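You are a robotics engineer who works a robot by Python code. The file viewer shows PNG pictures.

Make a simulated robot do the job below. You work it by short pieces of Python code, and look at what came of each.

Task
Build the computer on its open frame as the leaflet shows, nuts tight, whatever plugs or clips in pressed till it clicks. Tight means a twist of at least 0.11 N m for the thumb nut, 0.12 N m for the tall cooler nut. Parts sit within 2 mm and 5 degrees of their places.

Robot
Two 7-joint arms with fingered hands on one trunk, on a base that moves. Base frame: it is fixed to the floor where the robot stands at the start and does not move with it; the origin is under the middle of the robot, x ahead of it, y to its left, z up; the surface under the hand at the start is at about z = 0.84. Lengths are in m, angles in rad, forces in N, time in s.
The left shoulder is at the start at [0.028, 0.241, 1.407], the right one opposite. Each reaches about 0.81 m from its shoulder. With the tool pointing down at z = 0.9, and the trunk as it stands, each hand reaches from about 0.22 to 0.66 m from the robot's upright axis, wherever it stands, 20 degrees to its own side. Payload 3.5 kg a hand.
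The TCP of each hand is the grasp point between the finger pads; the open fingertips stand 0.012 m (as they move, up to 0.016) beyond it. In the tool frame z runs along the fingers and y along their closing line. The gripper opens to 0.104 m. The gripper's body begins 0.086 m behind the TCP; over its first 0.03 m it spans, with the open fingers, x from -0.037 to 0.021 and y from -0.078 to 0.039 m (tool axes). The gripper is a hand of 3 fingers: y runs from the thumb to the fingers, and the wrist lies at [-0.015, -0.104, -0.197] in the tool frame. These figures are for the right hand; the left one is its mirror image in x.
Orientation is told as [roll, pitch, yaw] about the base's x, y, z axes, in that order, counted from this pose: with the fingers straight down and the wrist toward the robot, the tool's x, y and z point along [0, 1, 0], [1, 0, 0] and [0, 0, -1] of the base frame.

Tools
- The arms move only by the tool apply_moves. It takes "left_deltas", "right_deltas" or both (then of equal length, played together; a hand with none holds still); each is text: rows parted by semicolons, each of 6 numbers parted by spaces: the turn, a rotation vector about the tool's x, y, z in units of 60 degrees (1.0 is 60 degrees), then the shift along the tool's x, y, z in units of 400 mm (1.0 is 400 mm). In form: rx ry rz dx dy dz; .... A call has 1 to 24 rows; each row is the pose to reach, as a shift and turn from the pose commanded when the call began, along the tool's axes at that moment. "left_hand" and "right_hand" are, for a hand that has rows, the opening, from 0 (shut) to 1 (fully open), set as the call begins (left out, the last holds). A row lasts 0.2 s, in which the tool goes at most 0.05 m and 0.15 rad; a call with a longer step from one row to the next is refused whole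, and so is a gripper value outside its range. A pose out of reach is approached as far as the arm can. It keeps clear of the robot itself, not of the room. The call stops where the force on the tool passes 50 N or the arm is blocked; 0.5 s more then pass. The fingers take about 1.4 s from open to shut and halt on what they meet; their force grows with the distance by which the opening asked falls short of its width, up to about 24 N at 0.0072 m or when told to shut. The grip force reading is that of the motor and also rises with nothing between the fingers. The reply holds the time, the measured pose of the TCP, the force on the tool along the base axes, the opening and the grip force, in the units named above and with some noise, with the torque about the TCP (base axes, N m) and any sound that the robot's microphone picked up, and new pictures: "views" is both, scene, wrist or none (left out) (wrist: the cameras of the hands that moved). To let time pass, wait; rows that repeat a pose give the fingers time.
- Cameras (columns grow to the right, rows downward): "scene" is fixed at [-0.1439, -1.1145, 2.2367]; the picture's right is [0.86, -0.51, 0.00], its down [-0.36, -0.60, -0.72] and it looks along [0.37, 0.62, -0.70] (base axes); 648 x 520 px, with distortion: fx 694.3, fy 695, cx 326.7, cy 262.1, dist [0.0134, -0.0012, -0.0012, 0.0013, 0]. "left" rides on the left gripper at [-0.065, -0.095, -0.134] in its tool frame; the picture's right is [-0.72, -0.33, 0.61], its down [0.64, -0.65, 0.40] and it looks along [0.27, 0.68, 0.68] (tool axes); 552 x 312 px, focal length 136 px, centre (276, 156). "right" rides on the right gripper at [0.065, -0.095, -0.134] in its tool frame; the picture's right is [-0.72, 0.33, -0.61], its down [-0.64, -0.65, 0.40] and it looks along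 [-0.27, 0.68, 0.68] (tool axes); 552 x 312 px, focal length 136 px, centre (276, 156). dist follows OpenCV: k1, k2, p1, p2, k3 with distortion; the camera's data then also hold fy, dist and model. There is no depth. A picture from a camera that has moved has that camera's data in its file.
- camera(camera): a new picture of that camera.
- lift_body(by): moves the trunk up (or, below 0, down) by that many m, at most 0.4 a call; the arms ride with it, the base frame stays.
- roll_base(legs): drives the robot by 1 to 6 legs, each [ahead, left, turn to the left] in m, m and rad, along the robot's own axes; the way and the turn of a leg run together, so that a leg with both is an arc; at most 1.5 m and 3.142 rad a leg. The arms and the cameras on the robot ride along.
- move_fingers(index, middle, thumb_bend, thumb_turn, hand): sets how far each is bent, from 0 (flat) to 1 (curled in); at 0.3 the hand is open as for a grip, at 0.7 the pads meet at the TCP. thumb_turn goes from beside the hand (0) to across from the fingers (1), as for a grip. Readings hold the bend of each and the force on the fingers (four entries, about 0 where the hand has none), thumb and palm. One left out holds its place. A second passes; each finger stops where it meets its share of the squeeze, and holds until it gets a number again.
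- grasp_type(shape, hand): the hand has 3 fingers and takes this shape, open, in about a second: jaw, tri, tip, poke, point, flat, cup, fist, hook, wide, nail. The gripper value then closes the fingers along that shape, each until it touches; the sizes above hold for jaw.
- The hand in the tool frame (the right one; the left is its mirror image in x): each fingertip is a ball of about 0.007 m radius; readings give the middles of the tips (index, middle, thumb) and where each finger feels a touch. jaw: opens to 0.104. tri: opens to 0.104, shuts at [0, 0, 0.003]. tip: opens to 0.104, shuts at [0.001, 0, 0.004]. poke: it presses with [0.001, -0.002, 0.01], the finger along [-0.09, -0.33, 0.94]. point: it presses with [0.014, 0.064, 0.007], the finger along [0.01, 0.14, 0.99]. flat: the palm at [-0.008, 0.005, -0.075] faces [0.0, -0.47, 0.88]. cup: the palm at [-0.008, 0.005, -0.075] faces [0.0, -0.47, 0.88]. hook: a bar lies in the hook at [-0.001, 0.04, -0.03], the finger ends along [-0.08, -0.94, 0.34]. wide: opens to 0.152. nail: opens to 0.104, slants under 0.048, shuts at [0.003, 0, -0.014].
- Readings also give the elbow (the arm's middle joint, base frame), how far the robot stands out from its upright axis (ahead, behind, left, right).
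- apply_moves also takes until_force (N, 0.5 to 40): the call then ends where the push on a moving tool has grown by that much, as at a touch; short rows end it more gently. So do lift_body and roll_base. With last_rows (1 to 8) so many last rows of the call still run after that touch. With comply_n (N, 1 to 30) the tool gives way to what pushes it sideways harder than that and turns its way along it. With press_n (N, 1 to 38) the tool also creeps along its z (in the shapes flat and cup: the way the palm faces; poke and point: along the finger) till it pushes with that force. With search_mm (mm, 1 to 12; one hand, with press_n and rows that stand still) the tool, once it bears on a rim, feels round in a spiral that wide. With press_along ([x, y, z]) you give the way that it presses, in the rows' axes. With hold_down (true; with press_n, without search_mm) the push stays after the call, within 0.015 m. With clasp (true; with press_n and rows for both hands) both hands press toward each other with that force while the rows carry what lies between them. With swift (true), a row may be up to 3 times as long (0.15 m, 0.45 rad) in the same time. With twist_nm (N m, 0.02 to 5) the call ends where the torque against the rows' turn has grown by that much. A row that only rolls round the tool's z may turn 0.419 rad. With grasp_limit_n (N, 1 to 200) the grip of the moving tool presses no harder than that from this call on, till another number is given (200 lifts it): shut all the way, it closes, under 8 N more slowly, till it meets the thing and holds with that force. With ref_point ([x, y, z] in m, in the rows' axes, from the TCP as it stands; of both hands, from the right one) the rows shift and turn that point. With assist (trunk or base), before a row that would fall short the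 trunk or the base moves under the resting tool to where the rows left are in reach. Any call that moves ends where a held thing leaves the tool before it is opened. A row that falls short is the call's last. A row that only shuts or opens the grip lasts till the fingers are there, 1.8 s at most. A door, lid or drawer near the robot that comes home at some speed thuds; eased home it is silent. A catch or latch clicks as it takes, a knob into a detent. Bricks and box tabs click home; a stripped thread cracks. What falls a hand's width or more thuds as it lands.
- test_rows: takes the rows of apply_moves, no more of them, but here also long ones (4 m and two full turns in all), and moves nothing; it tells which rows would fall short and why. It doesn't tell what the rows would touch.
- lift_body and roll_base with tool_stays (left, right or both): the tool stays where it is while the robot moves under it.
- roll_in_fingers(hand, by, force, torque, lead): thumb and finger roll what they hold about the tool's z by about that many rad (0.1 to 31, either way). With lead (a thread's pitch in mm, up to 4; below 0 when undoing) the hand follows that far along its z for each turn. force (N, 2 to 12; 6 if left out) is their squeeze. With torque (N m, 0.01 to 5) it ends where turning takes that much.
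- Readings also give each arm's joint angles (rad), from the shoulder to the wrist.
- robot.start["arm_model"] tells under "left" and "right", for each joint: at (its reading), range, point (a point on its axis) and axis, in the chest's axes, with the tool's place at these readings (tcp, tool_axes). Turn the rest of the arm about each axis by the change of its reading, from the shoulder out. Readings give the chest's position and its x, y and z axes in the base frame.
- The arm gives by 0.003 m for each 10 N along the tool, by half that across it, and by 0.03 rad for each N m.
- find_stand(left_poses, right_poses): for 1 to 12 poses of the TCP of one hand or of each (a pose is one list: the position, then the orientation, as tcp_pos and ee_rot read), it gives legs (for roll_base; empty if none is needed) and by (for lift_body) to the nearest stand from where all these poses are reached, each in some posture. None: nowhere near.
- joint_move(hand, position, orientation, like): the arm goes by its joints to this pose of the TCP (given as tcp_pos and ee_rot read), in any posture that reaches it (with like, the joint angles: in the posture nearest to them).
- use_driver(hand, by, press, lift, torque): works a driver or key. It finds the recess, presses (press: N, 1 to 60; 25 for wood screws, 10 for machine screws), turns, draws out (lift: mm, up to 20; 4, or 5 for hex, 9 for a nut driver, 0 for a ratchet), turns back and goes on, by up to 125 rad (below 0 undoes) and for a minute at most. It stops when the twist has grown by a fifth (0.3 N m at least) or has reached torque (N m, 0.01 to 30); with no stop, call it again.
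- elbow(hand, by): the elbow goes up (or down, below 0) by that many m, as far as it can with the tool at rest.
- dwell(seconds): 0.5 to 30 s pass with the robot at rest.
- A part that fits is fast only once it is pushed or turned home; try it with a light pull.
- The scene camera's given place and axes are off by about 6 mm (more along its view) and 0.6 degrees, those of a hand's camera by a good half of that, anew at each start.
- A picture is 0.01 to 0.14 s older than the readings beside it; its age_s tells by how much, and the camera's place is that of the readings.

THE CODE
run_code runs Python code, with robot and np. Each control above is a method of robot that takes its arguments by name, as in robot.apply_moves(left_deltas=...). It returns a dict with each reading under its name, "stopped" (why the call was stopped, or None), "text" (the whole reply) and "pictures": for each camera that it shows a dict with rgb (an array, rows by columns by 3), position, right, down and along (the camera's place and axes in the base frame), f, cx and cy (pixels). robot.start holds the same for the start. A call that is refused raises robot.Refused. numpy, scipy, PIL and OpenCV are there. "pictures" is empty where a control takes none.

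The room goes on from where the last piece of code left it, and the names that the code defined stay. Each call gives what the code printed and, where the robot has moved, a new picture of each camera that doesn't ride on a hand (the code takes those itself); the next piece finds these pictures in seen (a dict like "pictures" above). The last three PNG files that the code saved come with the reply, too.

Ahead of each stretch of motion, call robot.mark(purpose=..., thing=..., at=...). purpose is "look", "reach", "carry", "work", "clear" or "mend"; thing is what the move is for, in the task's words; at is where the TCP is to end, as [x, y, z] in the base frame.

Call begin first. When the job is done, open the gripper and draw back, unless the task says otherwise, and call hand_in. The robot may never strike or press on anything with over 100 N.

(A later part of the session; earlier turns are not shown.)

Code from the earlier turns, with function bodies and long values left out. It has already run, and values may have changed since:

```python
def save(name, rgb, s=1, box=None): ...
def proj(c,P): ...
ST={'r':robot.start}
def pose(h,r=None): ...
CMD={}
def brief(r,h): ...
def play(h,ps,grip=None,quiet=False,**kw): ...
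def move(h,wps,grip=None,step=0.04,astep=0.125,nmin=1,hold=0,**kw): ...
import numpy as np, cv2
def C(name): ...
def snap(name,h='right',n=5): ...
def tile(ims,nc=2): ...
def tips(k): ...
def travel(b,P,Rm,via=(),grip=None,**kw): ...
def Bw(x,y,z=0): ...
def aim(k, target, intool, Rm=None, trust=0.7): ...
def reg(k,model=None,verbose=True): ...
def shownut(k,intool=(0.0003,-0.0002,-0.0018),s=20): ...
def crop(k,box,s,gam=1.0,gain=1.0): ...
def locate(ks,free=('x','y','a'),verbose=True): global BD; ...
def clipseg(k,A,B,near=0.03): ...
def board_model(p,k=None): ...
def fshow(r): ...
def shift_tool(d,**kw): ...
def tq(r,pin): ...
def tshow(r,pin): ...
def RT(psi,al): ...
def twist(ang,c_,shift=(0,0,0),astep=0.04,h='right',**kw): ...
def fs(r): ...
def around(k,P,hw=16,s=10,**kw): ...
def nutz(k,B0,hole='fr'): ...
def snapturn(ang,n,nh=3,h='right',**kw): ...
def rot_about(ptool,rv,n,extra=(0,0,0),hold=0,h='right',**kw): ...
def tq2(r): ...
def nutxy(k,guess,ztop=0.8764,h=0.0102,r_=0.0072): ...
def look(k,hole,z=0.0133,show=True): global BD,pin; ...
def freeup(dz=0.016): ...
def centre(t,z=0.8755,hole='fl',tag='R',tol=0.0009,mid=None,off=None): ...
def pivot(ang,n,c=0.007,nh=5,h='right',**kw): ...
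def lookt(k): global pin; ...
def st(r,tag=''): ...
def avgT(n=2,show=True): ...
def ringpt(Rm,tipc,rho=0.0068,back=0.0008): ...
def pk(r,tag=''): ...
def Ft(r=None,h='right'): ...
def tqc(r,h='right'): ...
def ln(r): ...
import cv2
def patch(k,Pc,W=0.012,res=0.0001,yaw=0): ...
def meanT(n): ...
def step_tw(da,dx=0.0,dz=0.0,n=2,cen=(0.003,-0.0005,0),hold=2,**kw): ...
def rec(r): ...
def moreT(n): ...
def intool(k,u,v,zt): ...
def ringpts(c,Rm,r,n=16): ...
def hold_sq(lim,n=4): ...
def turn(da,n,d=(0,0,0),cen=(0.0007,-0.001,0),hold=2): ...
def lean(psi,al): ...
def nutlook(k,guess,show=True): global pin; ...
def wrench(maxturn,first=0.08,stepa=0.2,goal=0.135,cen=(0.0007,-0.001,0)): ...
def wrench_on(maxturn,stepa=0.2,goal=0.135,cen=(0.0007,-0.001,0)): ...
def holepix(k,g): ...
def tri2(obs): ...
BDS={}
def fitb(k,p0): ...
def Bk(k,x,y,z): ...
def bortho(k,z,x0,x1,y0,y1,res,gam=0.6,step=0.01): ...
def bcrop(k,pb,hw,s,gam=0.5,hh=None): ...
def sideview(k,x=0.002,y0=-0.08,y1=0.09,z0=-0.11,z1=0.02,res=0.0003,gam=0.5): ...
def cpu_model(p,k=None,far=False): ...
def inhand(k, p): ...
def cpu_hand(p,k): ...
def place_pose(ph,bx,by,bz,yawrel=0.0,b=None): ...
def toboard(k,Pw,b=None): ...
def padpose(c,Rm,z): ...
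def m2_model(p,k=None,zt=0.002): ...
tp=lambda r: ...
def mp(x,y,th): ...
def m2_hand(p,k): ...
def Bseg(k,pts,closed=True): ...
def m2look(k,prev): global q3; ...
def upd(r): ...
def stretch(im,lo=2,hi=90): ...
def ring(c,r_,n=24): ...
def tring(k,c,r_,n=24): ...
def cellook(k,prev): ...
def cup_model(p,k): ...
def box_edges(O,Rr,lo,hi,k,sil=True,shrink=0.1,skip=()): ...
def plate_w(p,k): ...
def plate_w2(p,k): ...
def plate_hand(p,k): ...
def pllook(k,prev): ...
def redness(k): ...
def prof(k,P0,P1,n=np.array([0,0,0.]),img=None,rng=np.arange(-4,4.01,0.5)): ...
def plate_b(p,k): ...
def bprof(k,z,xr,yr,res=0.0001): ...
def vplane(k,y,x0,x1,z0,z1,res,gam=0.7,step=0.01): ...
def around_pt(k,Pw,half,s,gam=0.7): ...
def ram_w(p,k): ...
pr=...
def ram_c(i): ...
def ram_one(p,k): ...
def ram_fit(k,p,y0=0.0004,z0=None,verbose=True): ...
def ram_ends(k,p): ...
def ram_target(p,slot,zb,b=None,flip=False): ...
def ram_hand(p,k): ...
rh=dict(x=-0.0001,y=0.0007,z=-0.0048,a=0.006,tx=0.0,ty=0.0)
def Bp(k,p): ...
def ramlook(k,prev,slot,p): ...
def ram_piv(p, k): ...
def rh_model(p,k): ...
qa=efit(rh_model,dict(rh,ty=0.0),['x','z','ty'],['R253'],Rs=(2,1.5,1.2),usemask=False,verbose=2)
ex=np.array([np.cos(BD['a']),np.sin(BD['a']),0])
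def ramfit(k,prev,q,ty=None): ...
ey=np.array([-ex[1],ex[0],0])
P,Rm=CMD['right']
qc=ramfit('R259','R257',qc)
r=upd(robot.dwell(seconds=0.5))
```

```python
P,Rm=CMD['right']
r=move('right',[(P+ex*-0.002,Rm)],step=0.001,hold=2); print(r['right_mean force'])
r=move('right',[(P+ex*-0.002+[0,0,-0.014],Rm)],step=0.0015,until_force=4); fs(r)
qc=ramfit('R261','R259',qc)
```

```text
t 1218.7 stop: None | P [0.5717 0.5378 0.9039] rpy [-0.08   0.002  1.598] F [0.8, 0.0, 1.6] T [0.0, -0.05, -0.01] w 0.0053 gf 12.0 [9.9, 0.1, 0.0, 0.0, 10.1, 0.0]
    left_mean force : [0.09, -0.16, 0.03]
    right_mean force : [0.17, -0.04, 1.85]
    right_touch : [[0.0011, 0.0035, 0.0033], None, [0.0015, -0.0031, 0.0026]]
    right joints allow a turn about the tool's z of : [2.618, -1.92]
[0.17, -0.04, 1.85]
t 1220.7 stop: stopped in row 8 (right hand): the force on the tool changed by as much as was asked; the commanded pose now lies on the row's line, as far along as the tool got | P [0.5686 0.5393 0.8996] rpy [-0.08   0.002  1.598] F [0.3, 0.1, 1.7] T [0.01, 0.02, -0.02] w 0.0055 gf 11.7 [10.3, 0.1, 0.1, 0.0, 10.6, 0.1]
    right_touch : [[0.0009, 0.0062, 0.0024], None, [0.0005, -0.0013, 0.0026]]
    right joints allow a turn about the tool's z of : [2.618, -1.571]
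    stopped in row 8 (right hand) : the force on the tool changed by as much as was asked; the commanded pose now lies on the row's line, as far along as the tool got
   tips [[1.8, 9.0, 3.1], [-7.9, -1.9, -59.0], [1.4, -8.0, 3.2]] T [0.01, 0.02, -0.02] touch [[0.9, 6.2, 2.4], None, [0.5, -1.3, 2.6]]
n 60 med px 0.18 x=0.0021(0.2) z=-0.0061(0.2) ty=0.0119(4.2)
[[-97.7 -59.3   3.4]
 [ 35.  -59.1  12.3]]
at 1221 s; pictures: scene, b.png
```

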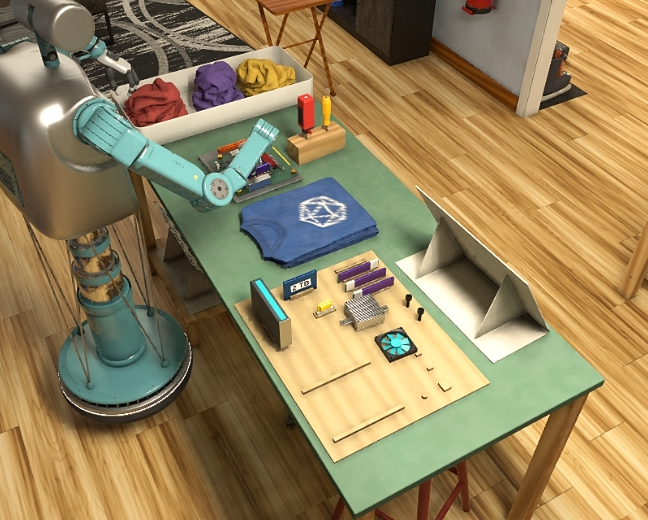

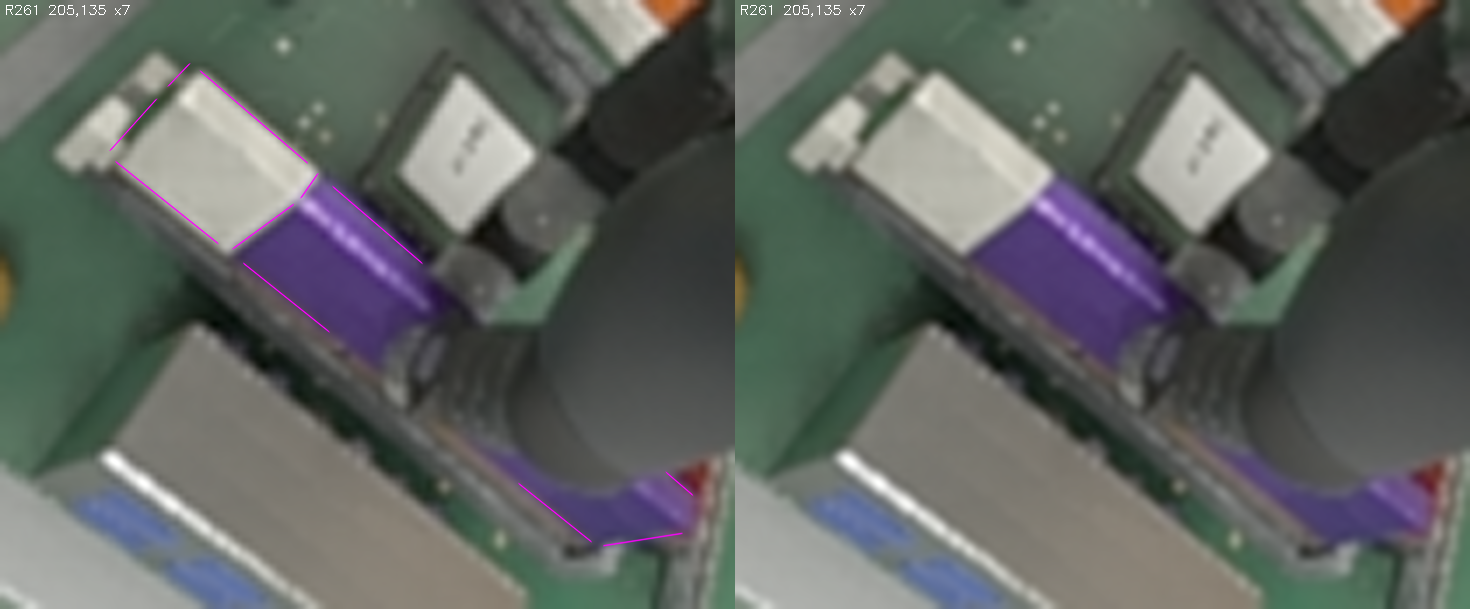

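```python
robot.mark(purpose='work',thing='memory stick',at=[0.5705,0.539,0.893])
P,Rm=CMD['right']
r=play('right',[(P+ex*0.0018*t,Rm) for t in (0.25,0.5,0.75,1,1)],press_n=6); fs(r)
qc=ramfit('R262','R259',dict(qc,x=0.0009),0.07)
```

```text
t 1221.9 stop: None | P [0.5697 0.5402 0.8993] rpy [-0.077  0.001  1.596] F [-4.4, -1.1, 5.7] T [-0.02, 0.01, 0.03] w 0.0056 gf 11.7 [10.4, 0.0, 0.0, 0.0, 11.7, 0.0]
    right_touch : [[0.001, 0.0053, 0.0027], None, [0.0008, -0.0038, 0.0033]]
    right joints allow a turn about the tool's z of : [2.618, -1.396]
   tips [[1.8, 9.0, 3.1], [-7.9, -1.9, -59.0], [2.2, -7.5, 3.4]] T [-0.02, 0.01, 0.03] touch [[1.0, 5.3, 2.7], None, [0.8, -3.8, 3.3]]
n 60 med px 0.201 x=0.0009(0.2) z=-0.0060(0.2) ty=0.0165(4.5)
[[-95.9 -59.3   4.7]
 [ 36.9 -59.   12.7]]
at 1222 s; pictures: scene, b.png
```

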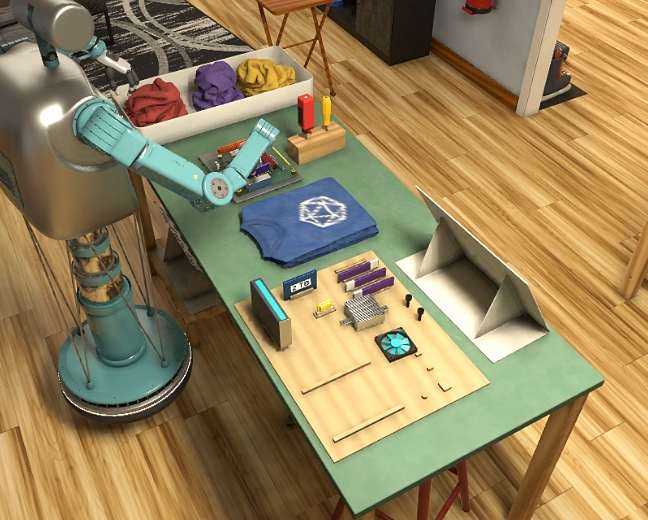

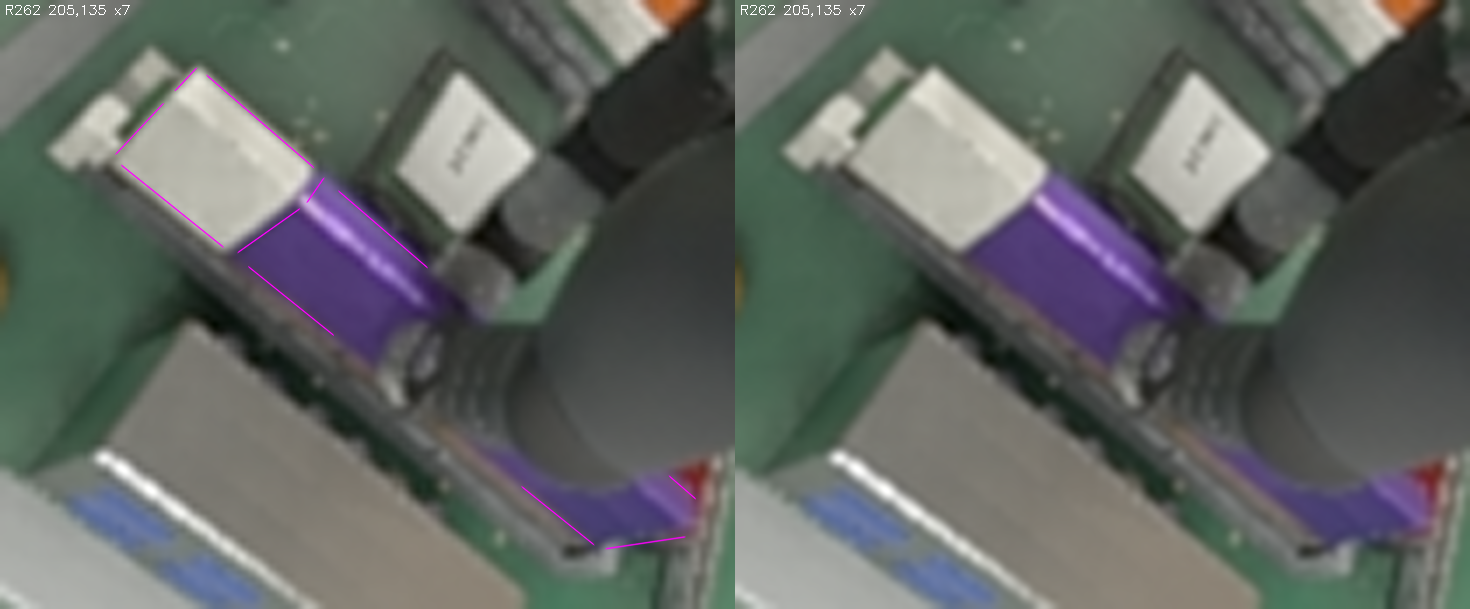

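```python
def rotv(im): return im.transpose(1,0,2)[:, ::-1].copy()
ims=[bortho(k,0.007,-0.075,0.015,-0.068,-0.04,0.0001,gam=0.7,step=0.005) for k in ['R234','R235','R233','R248','R223']]
save('a.png',tile(ims,5))
def vtool(k,p,x0,x1,z0,z1,y=0.0,res=0.0001,gam=0.6):
    E,O,Rr=ram_ends(k,p); cc=C(k); xs=np.arange(x1,x0,-res); zs=np.arange(z0,z1,res); Z,X=np.meshgrid(zs,xs,indexing='ij')
    u=np.array(proj(cc,O+np.stack([X,np.full_like(X,y),Z],-1).reshape(-1,3)@Rr.T)).reshape(*X.shape,2).astype(np.float32); im=cv2.remap(np.asarray(cc['rgb'],np.float32),u[...,0],u[...,1],cv2.INTER_CUBIC)
    im=(np.clip(im/255,0,1)**gam*255).astype(np.uint8).copy()
    for x in np.arange(np.ceil(x0/0.01)*0.01,x1,0.01):
        j=int((x1-x)/res); cv2.putText(im,'%d'%round(x*1e3),(j-8,10),0,0.35,(255,255,0),1)
        for z in np.arange(np.ceil(z0/0.005)*0.005,z1,0.005): cv2.circle(im,(j,int((z-z0)/res)),1,(255,0,255),-1)
    return im
save('b.png',tile([vtool(k,ram_piv(q,k),-0.07,0.07,0.02,0.045) for k,q in [('R251',qa),('R252',qa),('R253',qa),('R262',qc)]],1))
```

```text
at 1222 s; pictures: a.png, b.png
```

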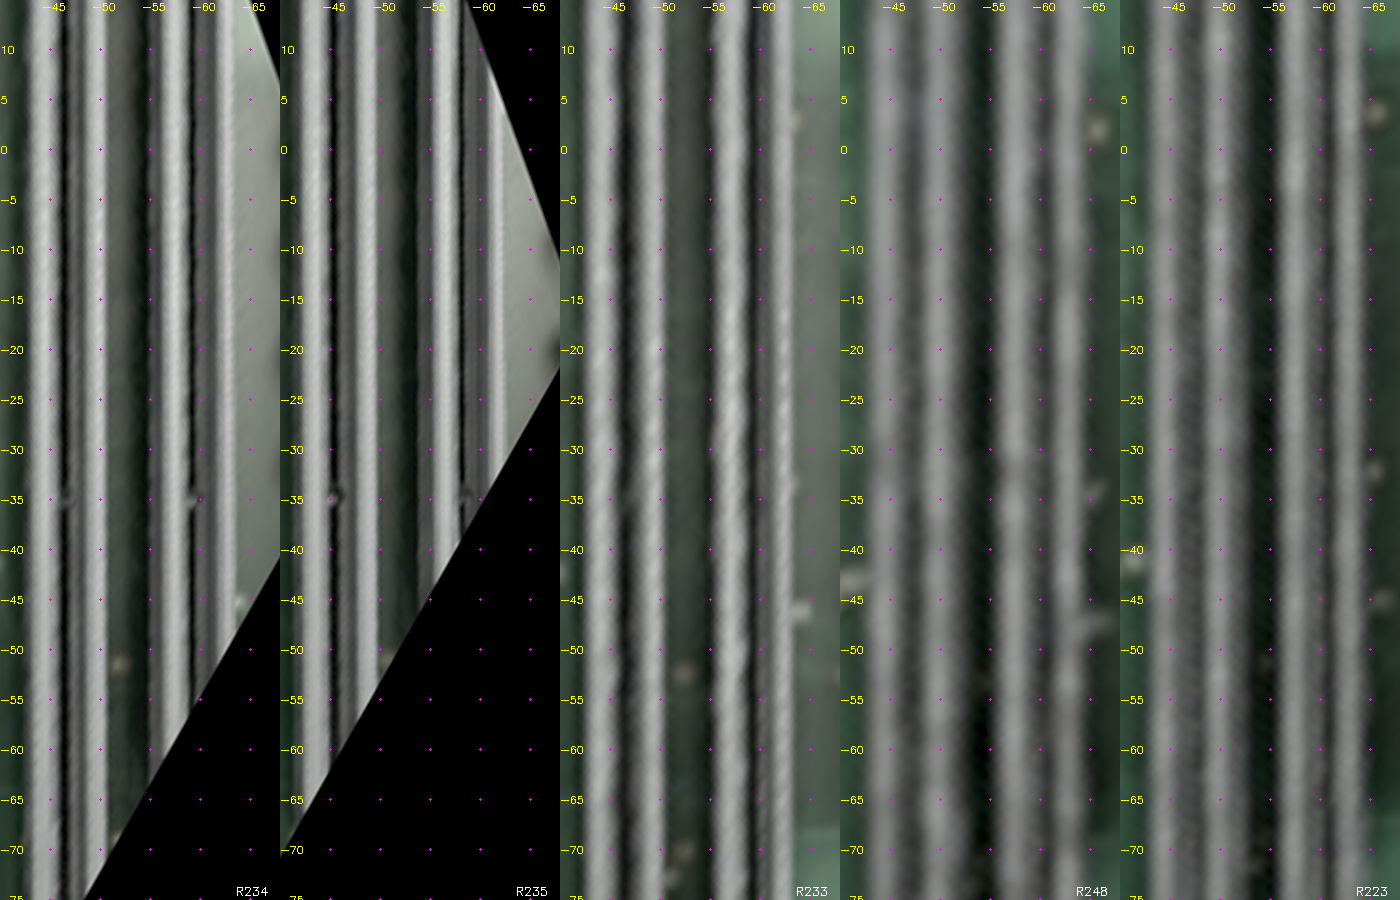

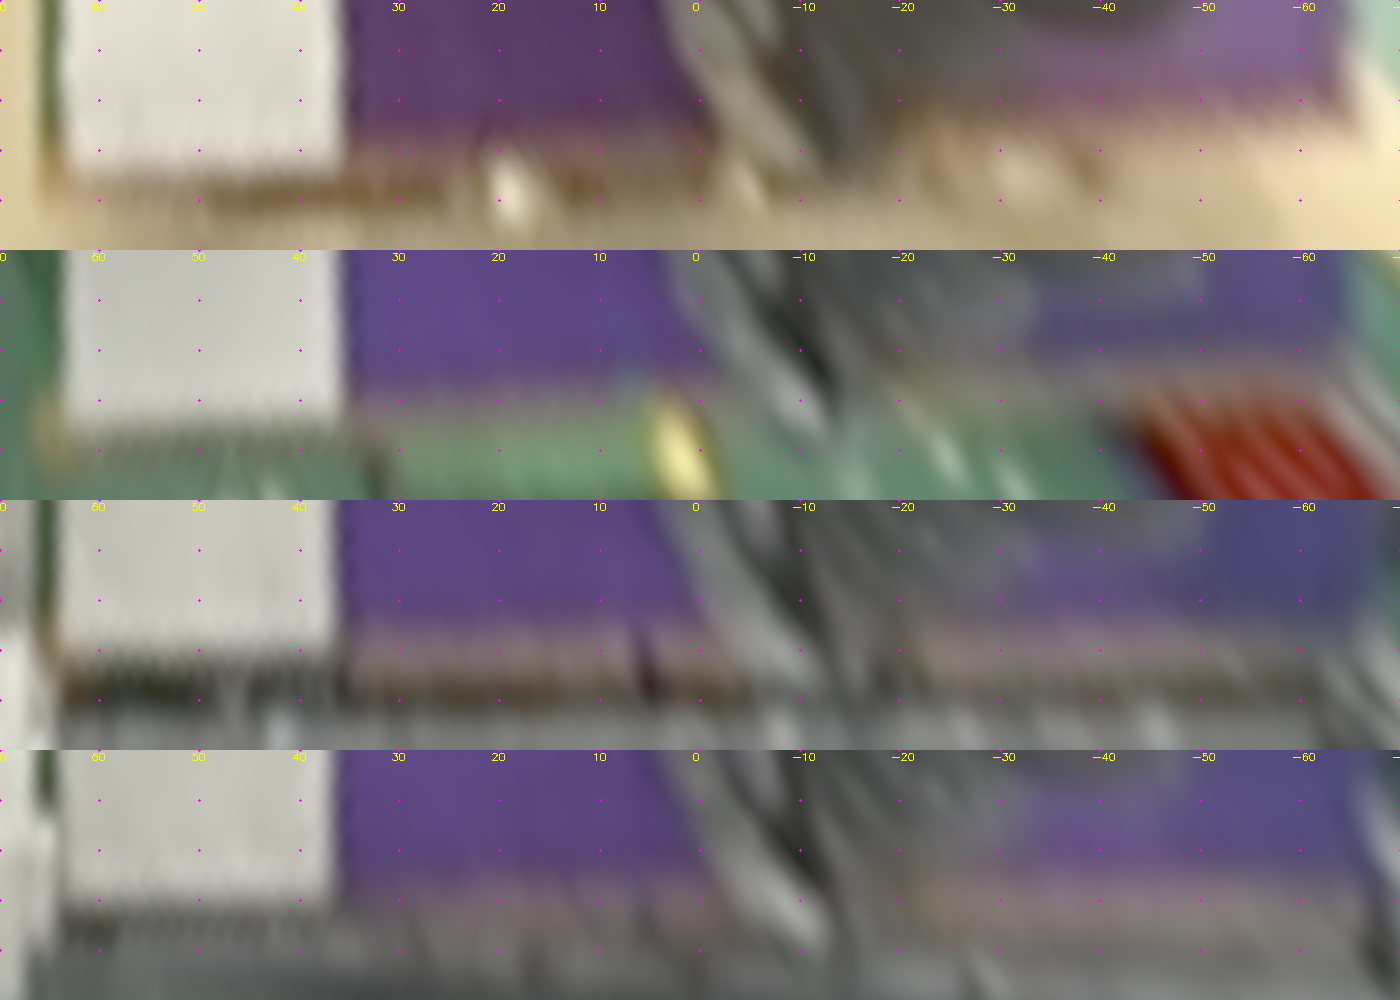

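```python
P,Rm=CMD['right']
r=play('right',[(P+ex*-0.0015*t+ey*-0.0006*t,Rm) for t in (0.5,1,1,1,1)],press_n=12,grasp_limit_n=200); fs(r)
qc=ramfit('R263','R259',dict(qc,x=0.0009),0.05)
```

```text
t 1223.4 stop: None | P [0.5696 0.5387 0.8979] rpy [-0.08  -0.005  1.599] F [-1.4, -1.7, 11.0] T [0.0, 0.04, 0.0] w 0.0056 gf 24.2 [23.0, 0.0, 0.0, 0.0, 25.0, 0.1]
    left_mean force : [-0.41, 0.17, -0.22]
    right_mean force : [-2.89, -1.54, 10.3]
    right_touch : [[0.0003, 0.0044, 0.0027], None, [0.0002, -0.0021, 0.0022]]
    right joints allow a turn about the tool's z of : [2.443, -1.396]
   tips [[0.0, 7.8, 2.9], [-7.9, -1.9, -59.0], [1.4, -7.3, 2.1]] T [0.0, 0.04, 0.0] touch [[0.3, 4.4, 2.7], None, [0.2, -2.1, 2.2]]
n 60 med px 0.269 x=0.0005(0.1) z=-0.0076(0.2) ty=0.0301(5.1)
[[-96.1 -59.1   4.5]
 [ 36.8 -59.   11.2]]
at 1223 s; pictures: scene, b.png
```

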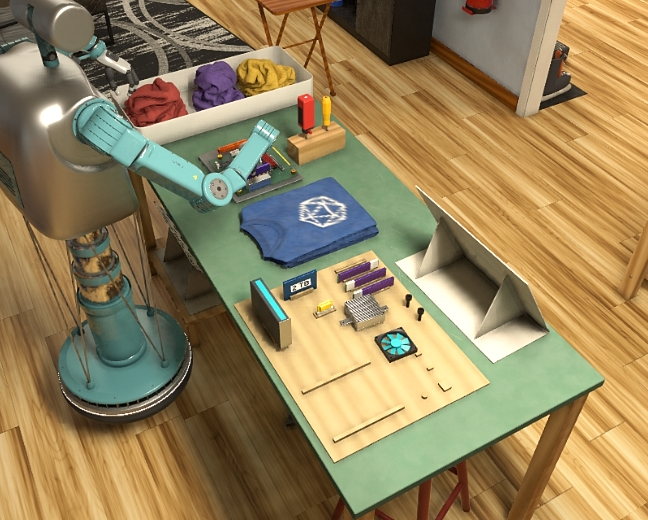

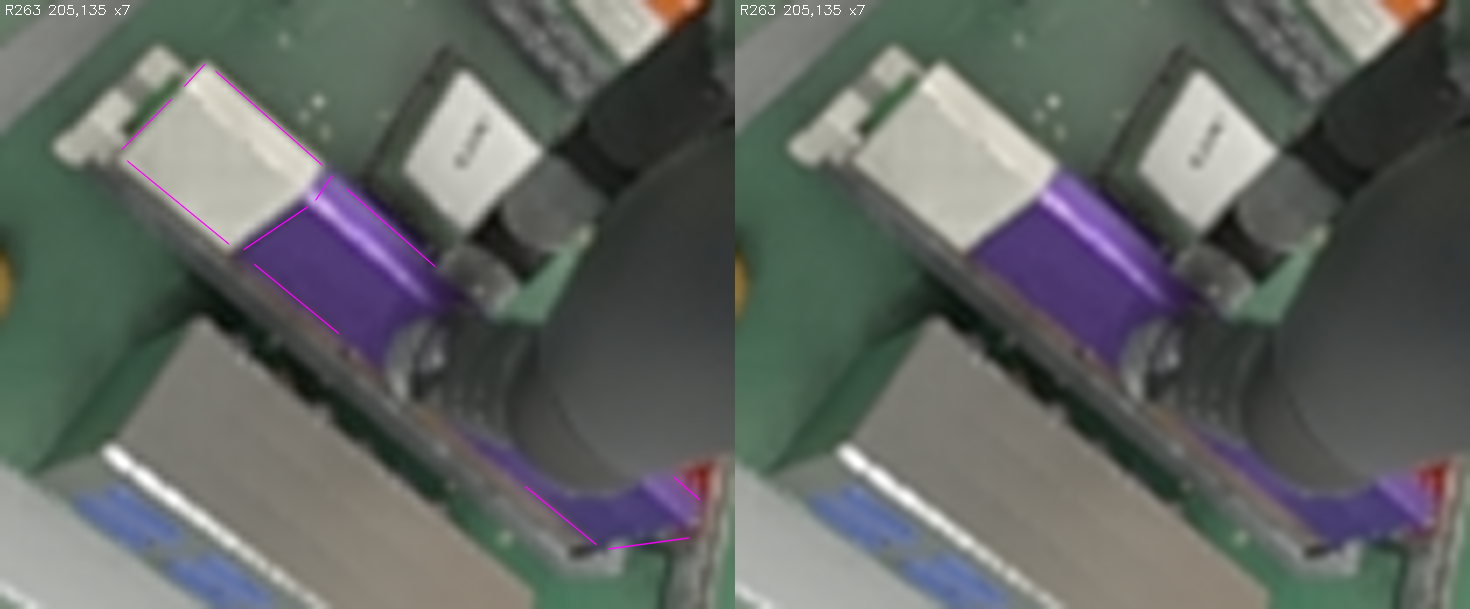

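```python
P,Rm=CMD['right']
r=play('right',[(P+ex*-0.0015*t+ey*-0.0016*t,Rm) for t in (0.5,1,1,1,1)],press_n=14); fs(r)
qc=ramfit('R264','R259',dict(qc,x=0.0009),0.05)
save('a.png',tile([bortho(k,0.0167,0.022,0.048,-0.072,-0.042,0.00005,gam=0.7,step=0.002)[:, :] for k in ['R257','R263','R264']],3))
```

```text
t 1224.6 stop: None | P [0.5689 0.5383 0.8972] rpy [-0.084 -0.007  1.597] F [-3.3, 1.0, 12.5] T [0.03, 0.04, 0.0] w 0.0056 gf 23.6 [24.6, 0.0, 0.0, 0.0, 25.1, 0.1]
    left_mean force : [0.09, -0.03, 0.31]
    right_mean force : [-1.87, 1.06, 11.94]
    right_touch : [[0.0005, 0.0052, 0.0024], None, [0.0008, -0.0022, 0.0019]]
    right joints allow a turn about the tool's z of : [2.443, -1.396]
   tips [[1.3, 9.3, 3.5], [-7.9, -1.9, -59.0], [1.4, -6.2, 2.3]] T [0.03, 0.04, 0.0] touch [[0.5, 5.2, 2.4], None, [0.8, -2.2, 1.9]]
n 61 med px 0.228 x=0.0003(0.1) z=-0.0083(0.2) ty=0.0229(4.4)
[[-95.9 -59.8   4. ]
 [ 36.9 -59.7  12.1]]
at 1225 s; pictures: scene, b.png, a.png
```

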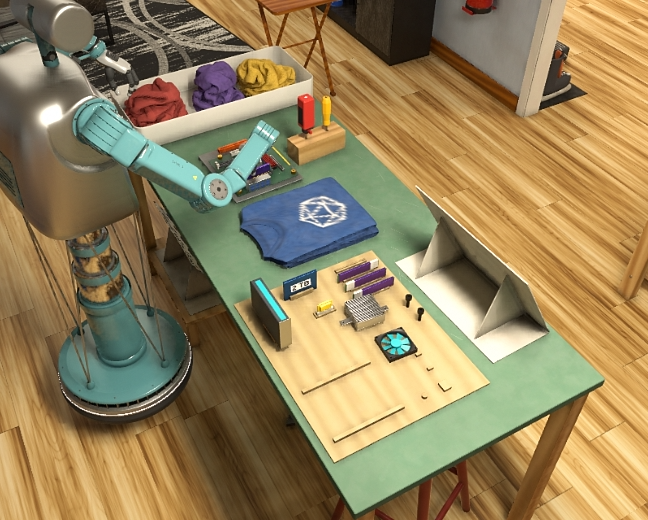

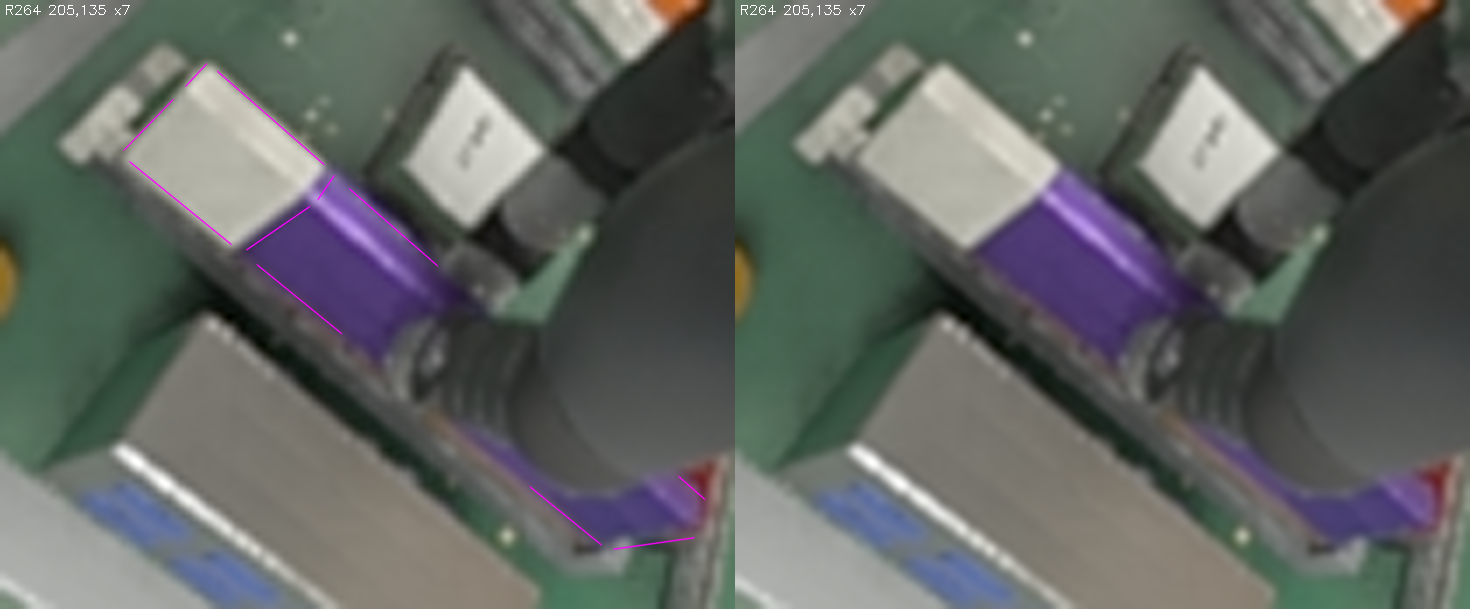

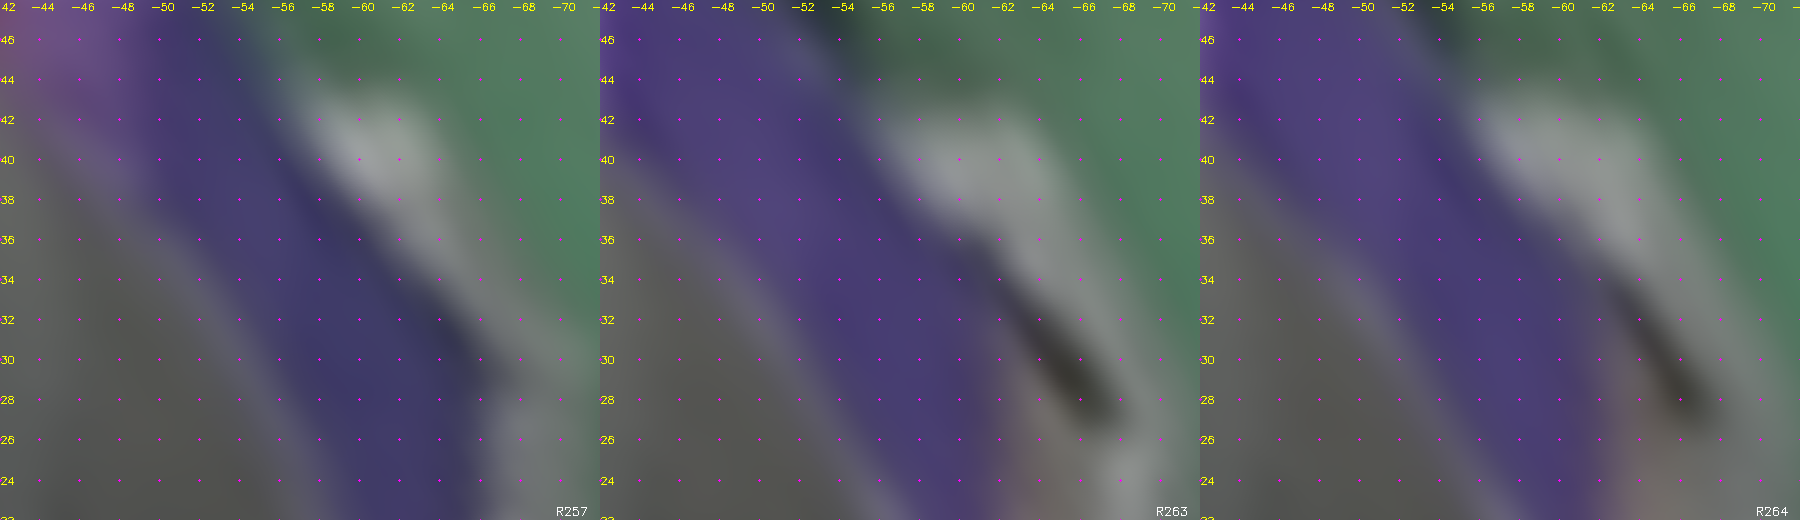

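```python
import inspect
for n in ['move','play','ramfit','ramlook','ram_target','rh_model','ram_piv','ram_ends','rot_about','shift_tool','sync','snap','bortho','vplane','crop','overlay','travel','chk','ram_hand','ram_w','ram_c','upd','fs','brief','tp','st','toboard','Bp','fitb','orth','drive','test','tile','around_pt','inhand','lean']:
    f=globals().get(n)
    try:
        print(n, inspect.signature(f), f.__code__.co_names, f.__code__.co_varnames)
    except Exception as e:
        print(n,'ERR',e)
print(qc, rh, pr)
print(pose('right'), CMD['right'])
```

```text
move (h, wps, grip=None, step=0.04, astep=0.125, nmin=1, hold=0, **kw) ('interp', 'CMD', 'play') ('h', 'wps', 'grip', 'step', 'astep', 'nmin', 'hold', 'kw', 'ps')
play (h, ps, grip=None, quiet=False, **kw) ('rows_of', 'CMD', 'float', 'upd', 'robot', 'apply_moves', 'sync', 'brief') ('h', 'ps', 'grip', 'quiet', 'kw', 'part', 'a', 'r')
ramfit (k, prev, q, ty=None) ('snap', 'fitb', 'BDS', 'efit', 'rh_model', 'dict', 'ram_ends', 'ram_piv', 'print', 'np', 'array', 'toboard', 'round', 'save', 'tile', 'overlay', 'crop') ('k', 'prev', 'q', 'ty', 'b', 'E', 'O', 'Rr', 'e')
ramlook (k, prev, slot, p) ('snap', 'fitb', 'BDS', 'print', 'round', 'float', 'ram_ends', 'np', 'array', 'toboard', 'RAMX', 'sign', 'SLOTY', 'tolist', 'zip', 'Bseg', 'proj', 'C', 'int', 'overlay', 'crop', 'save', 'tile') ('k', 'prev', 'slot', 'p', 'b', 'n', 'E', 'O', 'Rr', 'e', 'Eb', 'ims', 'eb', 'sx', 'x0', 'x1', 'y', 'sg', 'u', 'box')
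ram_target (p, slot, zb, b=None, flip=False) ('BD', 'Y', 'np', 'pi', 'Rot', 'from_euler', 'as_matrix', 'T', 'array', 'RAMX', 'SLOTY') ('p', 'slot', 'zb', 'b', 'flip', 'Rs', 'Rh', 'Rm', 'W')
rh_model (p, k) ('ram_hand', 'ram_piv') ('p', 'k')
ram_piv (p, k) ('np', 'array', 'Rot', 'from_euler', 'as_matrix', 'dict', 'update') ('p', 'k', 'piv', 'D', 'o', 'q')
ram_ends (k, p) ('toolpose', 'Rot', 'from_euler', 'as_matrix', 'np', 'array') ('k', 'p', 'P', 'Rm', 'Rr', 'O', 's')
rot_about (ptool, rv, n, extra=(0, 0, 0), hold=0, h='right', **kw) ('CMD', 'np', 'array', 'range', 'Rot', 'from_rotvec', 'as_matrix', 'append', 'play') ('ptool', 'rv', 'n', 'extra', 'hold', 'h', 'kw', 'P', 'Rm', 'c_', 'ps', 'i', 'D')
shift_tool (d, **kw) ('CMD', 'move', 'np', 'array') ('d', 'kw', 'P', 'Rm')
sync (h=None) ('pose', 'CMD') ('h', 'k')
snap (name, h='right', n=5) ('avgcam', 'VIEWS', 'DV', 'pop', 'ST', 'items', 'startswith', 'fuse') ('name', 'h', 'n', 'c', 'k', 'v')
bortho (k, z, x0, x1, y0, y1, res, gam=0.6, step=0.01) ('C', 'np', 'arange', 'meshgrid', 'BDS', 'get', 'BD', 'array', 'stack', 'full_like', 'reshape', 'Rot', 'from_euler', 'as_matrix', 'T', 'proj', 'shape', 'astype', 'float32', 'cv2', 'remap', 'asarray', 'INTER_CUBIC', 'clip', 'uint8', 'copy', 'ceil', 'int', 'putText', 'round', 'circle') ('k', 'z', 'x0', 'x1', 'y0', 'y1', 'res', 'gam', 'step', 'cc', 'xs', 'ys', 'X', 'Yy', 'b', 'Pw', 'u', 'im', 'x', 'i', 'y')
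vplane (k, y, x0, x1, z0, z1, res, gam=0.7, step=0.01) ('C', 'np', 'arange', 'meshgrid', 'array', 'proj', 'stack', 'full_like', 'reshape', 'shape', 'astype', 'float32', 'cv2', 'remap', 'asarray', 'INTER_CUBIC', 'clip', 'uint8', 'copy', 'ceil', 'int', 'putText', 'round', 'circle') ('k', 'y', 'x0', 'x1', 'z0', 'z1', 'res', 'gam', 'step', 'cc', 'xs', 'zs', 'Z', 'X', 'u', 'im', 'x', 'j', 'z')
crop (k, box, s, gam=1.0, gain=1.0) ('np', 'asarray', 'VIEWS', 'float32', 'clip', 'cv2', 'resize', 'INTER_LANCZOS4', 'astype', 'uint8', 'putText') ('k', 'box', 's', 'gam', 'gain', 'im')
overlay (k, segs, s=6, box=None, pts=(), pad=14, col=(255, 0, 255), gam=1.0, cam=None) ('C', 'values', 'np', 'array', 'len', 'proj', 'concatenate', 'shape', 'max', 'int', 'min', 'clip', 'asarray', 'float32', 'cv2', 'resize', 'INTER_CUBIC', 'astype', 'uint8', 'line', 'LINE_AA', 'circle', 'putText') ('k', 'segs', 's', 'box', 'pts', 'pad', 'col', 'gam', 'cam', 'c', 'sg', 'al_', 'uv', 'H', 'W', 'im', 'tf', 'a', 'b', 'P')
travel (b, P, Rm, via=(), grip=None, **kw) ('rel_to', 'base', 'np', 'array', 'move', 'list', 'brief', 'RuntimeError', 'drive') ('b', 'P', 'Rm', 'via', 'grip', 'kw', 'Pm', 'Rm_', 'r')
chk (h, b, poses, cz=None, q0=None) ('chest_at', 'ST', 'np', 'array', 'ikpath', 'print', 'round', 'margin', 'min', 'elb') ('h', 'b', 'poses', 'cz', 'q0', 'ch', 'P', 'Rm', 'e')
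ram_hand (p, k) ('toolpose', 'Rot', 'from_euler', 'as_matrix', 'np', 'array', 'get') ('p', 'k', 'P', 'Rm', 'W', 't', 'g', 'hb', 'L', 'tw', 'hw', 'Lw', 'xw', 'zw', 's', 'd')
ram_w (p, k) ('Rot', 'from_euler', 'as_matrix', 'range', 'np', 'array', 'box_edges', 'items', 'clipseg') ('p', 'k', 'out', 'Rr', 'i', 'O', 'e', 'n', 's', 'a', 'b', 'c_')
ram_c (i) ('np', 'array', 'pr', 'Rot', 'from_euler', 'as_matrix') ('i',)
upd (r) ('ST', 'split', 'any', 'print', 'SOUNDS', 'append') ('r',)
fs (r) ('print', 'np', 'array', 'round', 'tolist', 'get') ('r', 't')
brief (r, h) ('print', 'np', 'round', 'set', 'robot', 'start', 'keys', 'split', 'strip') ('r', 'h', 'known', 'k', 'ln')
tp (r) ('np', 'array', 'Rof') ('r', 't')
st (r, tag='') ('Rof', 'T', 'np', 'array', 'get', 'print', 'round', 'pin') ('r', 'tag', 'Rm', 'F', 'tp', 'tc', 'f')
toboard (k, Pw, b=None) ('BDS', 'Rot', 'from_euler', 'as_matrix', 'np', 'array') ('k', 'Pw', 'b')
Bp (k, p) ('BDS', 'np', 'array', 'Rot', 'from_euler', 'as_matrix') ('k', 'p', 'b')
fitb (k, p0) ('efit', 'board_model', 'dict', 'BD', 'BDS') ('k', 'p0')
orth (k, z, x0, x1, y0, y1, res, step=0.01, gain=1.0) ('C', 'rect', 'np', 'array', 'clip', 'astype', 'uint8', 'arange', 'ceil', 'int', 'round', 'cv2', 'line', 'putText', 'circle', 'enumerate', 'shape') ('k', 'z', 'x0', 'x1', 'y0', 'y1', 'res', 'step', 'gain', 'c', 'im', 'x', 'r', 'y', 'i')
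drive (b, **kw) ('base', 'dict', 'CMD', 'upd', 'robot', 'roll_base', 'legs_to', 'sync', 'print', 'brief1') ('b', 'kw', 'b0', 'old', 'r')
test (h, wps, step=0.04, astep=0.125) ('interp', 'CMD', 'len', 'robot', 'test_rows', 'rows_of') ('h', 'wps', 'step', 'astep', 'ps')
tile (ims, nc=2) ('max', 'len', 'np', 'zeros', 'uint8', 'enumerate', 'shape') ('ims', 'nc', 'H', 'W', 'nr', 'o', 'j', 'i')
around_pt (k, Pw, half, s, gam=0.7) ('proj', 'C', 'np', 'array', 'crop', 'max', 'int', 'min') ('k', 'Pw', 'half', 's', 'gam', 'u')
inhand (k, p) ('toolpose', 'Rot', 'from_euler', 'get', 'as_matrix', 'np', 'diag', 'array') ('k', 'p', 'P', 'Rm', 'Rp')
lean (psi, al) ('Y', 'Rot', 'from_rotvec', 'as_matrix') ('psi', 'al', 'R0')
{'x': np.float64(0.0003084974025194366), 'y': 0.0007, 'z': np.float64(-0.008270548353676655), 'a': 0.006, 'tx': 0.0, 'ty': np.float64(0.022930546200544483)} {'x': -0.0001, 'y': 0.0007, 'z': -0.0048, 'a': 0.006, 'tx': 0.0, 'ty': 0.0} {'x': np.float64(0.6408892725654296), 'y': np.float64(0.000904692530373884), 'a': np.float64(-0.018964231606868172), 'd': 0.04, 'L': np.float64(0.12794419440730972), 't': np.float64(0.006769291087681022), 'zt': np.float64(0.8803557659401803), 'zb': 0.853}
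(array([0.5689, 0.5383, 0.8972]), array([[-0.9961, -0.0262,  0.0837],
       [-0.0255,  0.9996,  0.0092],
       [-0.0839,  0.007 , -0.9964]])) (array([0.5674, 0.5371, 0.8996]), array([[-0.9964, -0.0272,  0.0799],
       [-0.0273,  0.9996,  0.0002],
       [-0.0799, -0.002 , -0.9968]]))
at 1225 s; pictures: none, as the robot has not moved
```

```python
qc=ramfit('R265','R264',qc)
save('a',crop('R265',(0,0,552,312),2.6,gam=0.7))
print(ST['r']['text'])
```

```text
n 61 med px 0.227 x=0.0003(0.1) z=-0.0082(0.2) ty=0.0232(4.4)
[[-95.9 -59.8   4. ]
 [ 36.9 -59.7  12.1]]
Traceback (most recent call last):
  File "code381", line 3, in <module>
    save('a',crop('R265',(0,0,552,312),2.6,gam=0.7))
    ~~~~^^^^^^^^^^^^^^^^^^^^^^^^^^^^^^^^^^^^^^^^^^^^
  File "code1", line 8, in save
    im.save(name)
    ~~~~~~~^^^^^^
ValueError: unknown file extension:
at 1225 s; pictures: b.png
```

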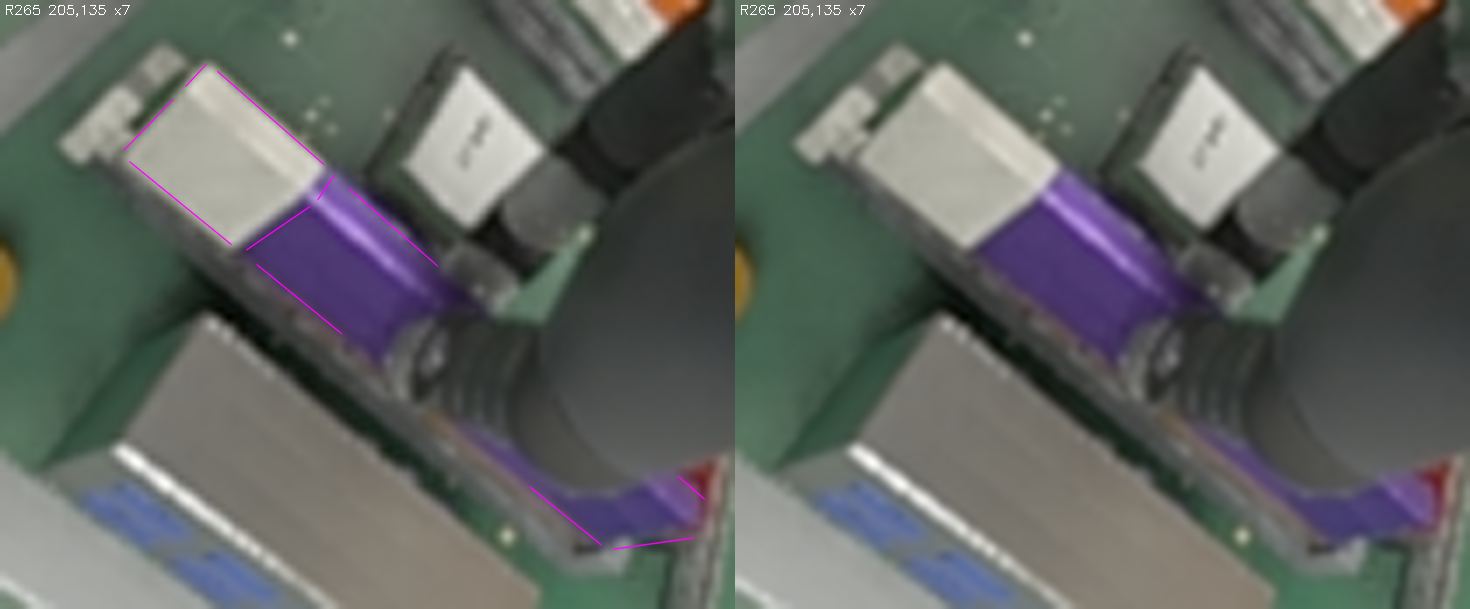

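```python
save('a.png',crop('R265',(0,0,552,312),2.6,gam=0.7))
save('c.png',crop('R265',(265,175,325,235),16,gam=0.6))
print(ST['r']['text'])
```

```text
time: 1224.6
left_tcp_pos: [0.3165, 0.9384, 1.0482]
left_ee_rot: [0.005, 0.001, -0.519]
left_wrist_force: [-0.2, 0.6, 0.6]
left_mean force: [0.09, -0.03, 0.31]
left_ft_torque: [0.0, -0.02, 0.02]
left_gripper_width: 0.0205
left_finger_force: 0.0
left_shape: jaw
left_bend: [0.62, 0.62, 0.62, 1.0]
left_finger forces: [0.0, 0.0, 0.0, 0.0, 0.1, 0.1]
left_fingertips: [[-0.0057, 0.018, 0.0041], [0.0118, 0.0177, 0.0039], [0.0008, -0.0182, 0.004]]
left_joint angles: [0.091, 0.759, 0.241, 2.445, 1.183, -1.669, -0.093]
left_elbow: [0.0253, 1.0623, 1.0699]
right_tcp_pos: [0.5689, 0.5383, 0.8972]
right_ee_rot: [-0.084, -0.007, 1.597]
right_wrist_force: [-3.3, 1.0, 12.5]
right_mean force: [-1.87, 1.06, 11.94]
right_ft_torque: [0.03, 0.04, 0.0]
right_gripper_width: 0.0056
right_finger_force: 23.6
right_shape: tip
right_bend: [0.69, 1.0, 0.69, 1.0]
right_finger forces: [24.6, 0.0, 0.0, 0.0, 25.1, 0.1]
right_fingertips: [[0.0013, 0.0093, 0.0035], [-0.0079, -0.0019, -0.059], [0.0014, -0.0062, 0.0023]]
right_touch: [[0.0005, 0.0052, 0.0024], -, [0.0008, -0.0022, 0.0019]]
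right_joint angles: [0.707, 0.496, -0.606, 1.391, 1.225, -1.283, -1.04]
right_elbow: [0.3338, 0.2853, 1.0748]
right joints allow a turn about the tool's z of: [2.443, -1.396]
trunk travel left (down, up): [-0.378, 0.376]
robot x, y, heading: [0.0412, 0.6014, 0.202]
stands out: [0.546, 0.24, 0.53, 0.445]
chest position: [0.0636, 0.6079, 1.2837]
chest axes: [[0.9778, 0.1965, -0.0725], [-0.197, 0.9804, -0.0004], [0.071, 0.0146, 0.9974]]
at 1225 s; pictures: a.png, c.png
```

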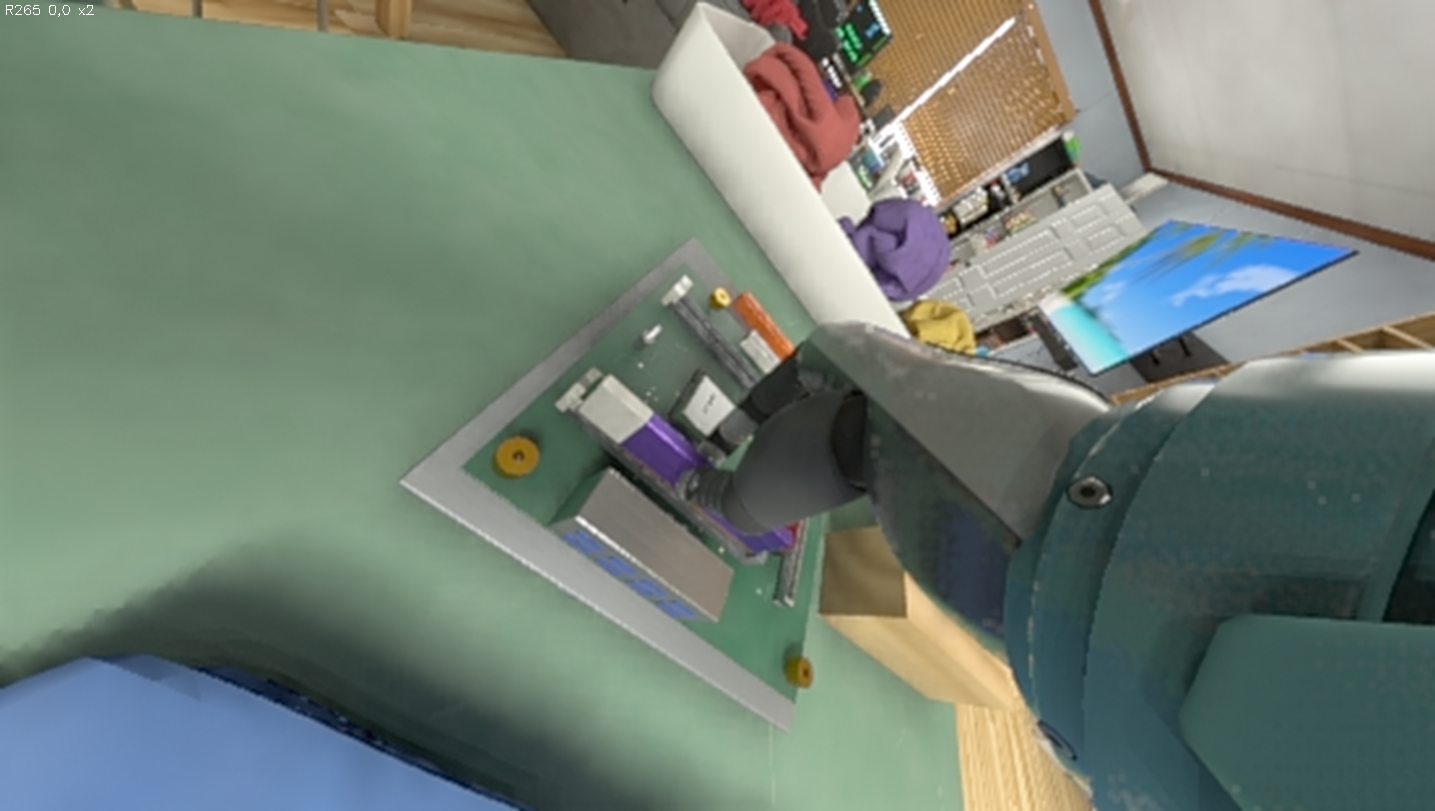

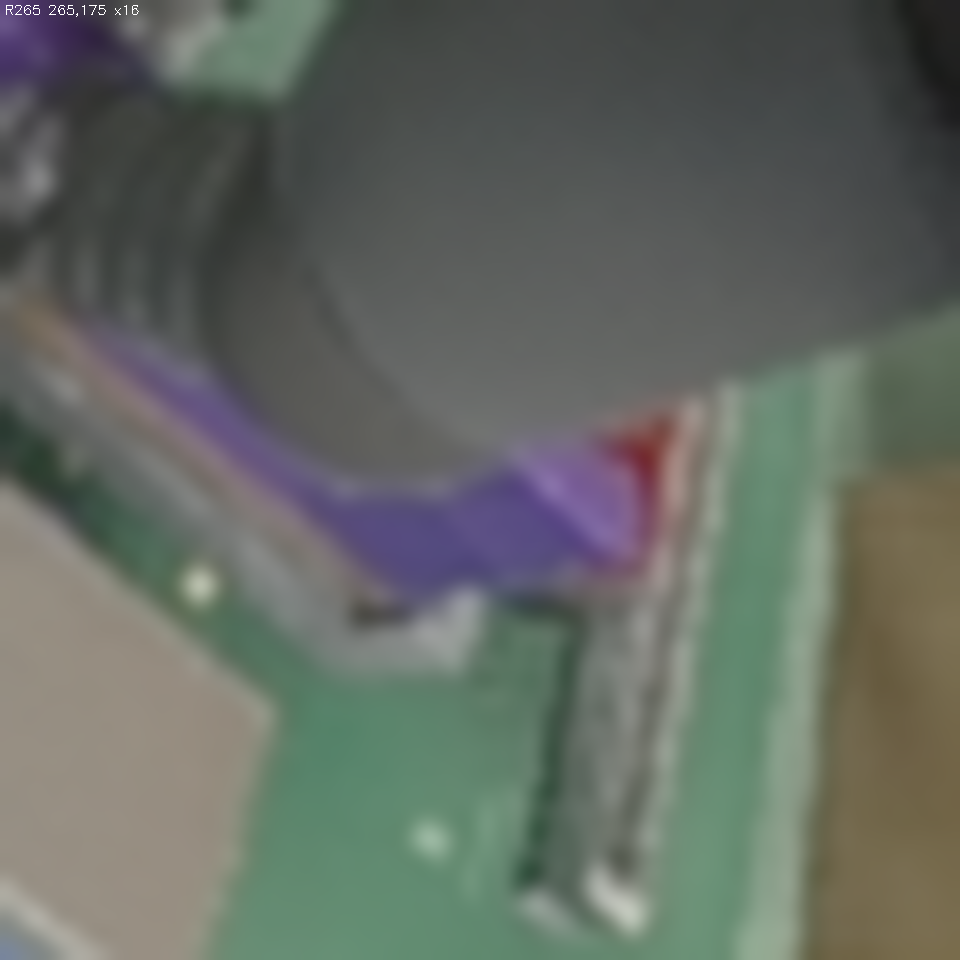

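```python
robot.mark(purpose="mend",thing="memory stick",at=[0.569,0.538,0.894])
r=rot_about((0,0,0.003),np.array([0,0.084,0]),4,hold=2,quiet=True)
fs(r)
qc=ramfit('R266','R265',qc)
```

```text
Traceback (most recent call last):
  File "code383", line 3, in <module>
    r=rot_about((0,0,0.003),np.array([0,0.084,0]),4,hold=2,quiet=True)
  File "code145", line 6, in rot_about
    return play(h,ps+[ps[-1]]*hold,quiet=True,**kw)
TypeError: play() got multiple values for keyword argument 'quiet'
at 1225 s; pictures: none, as the robot has not moved
```

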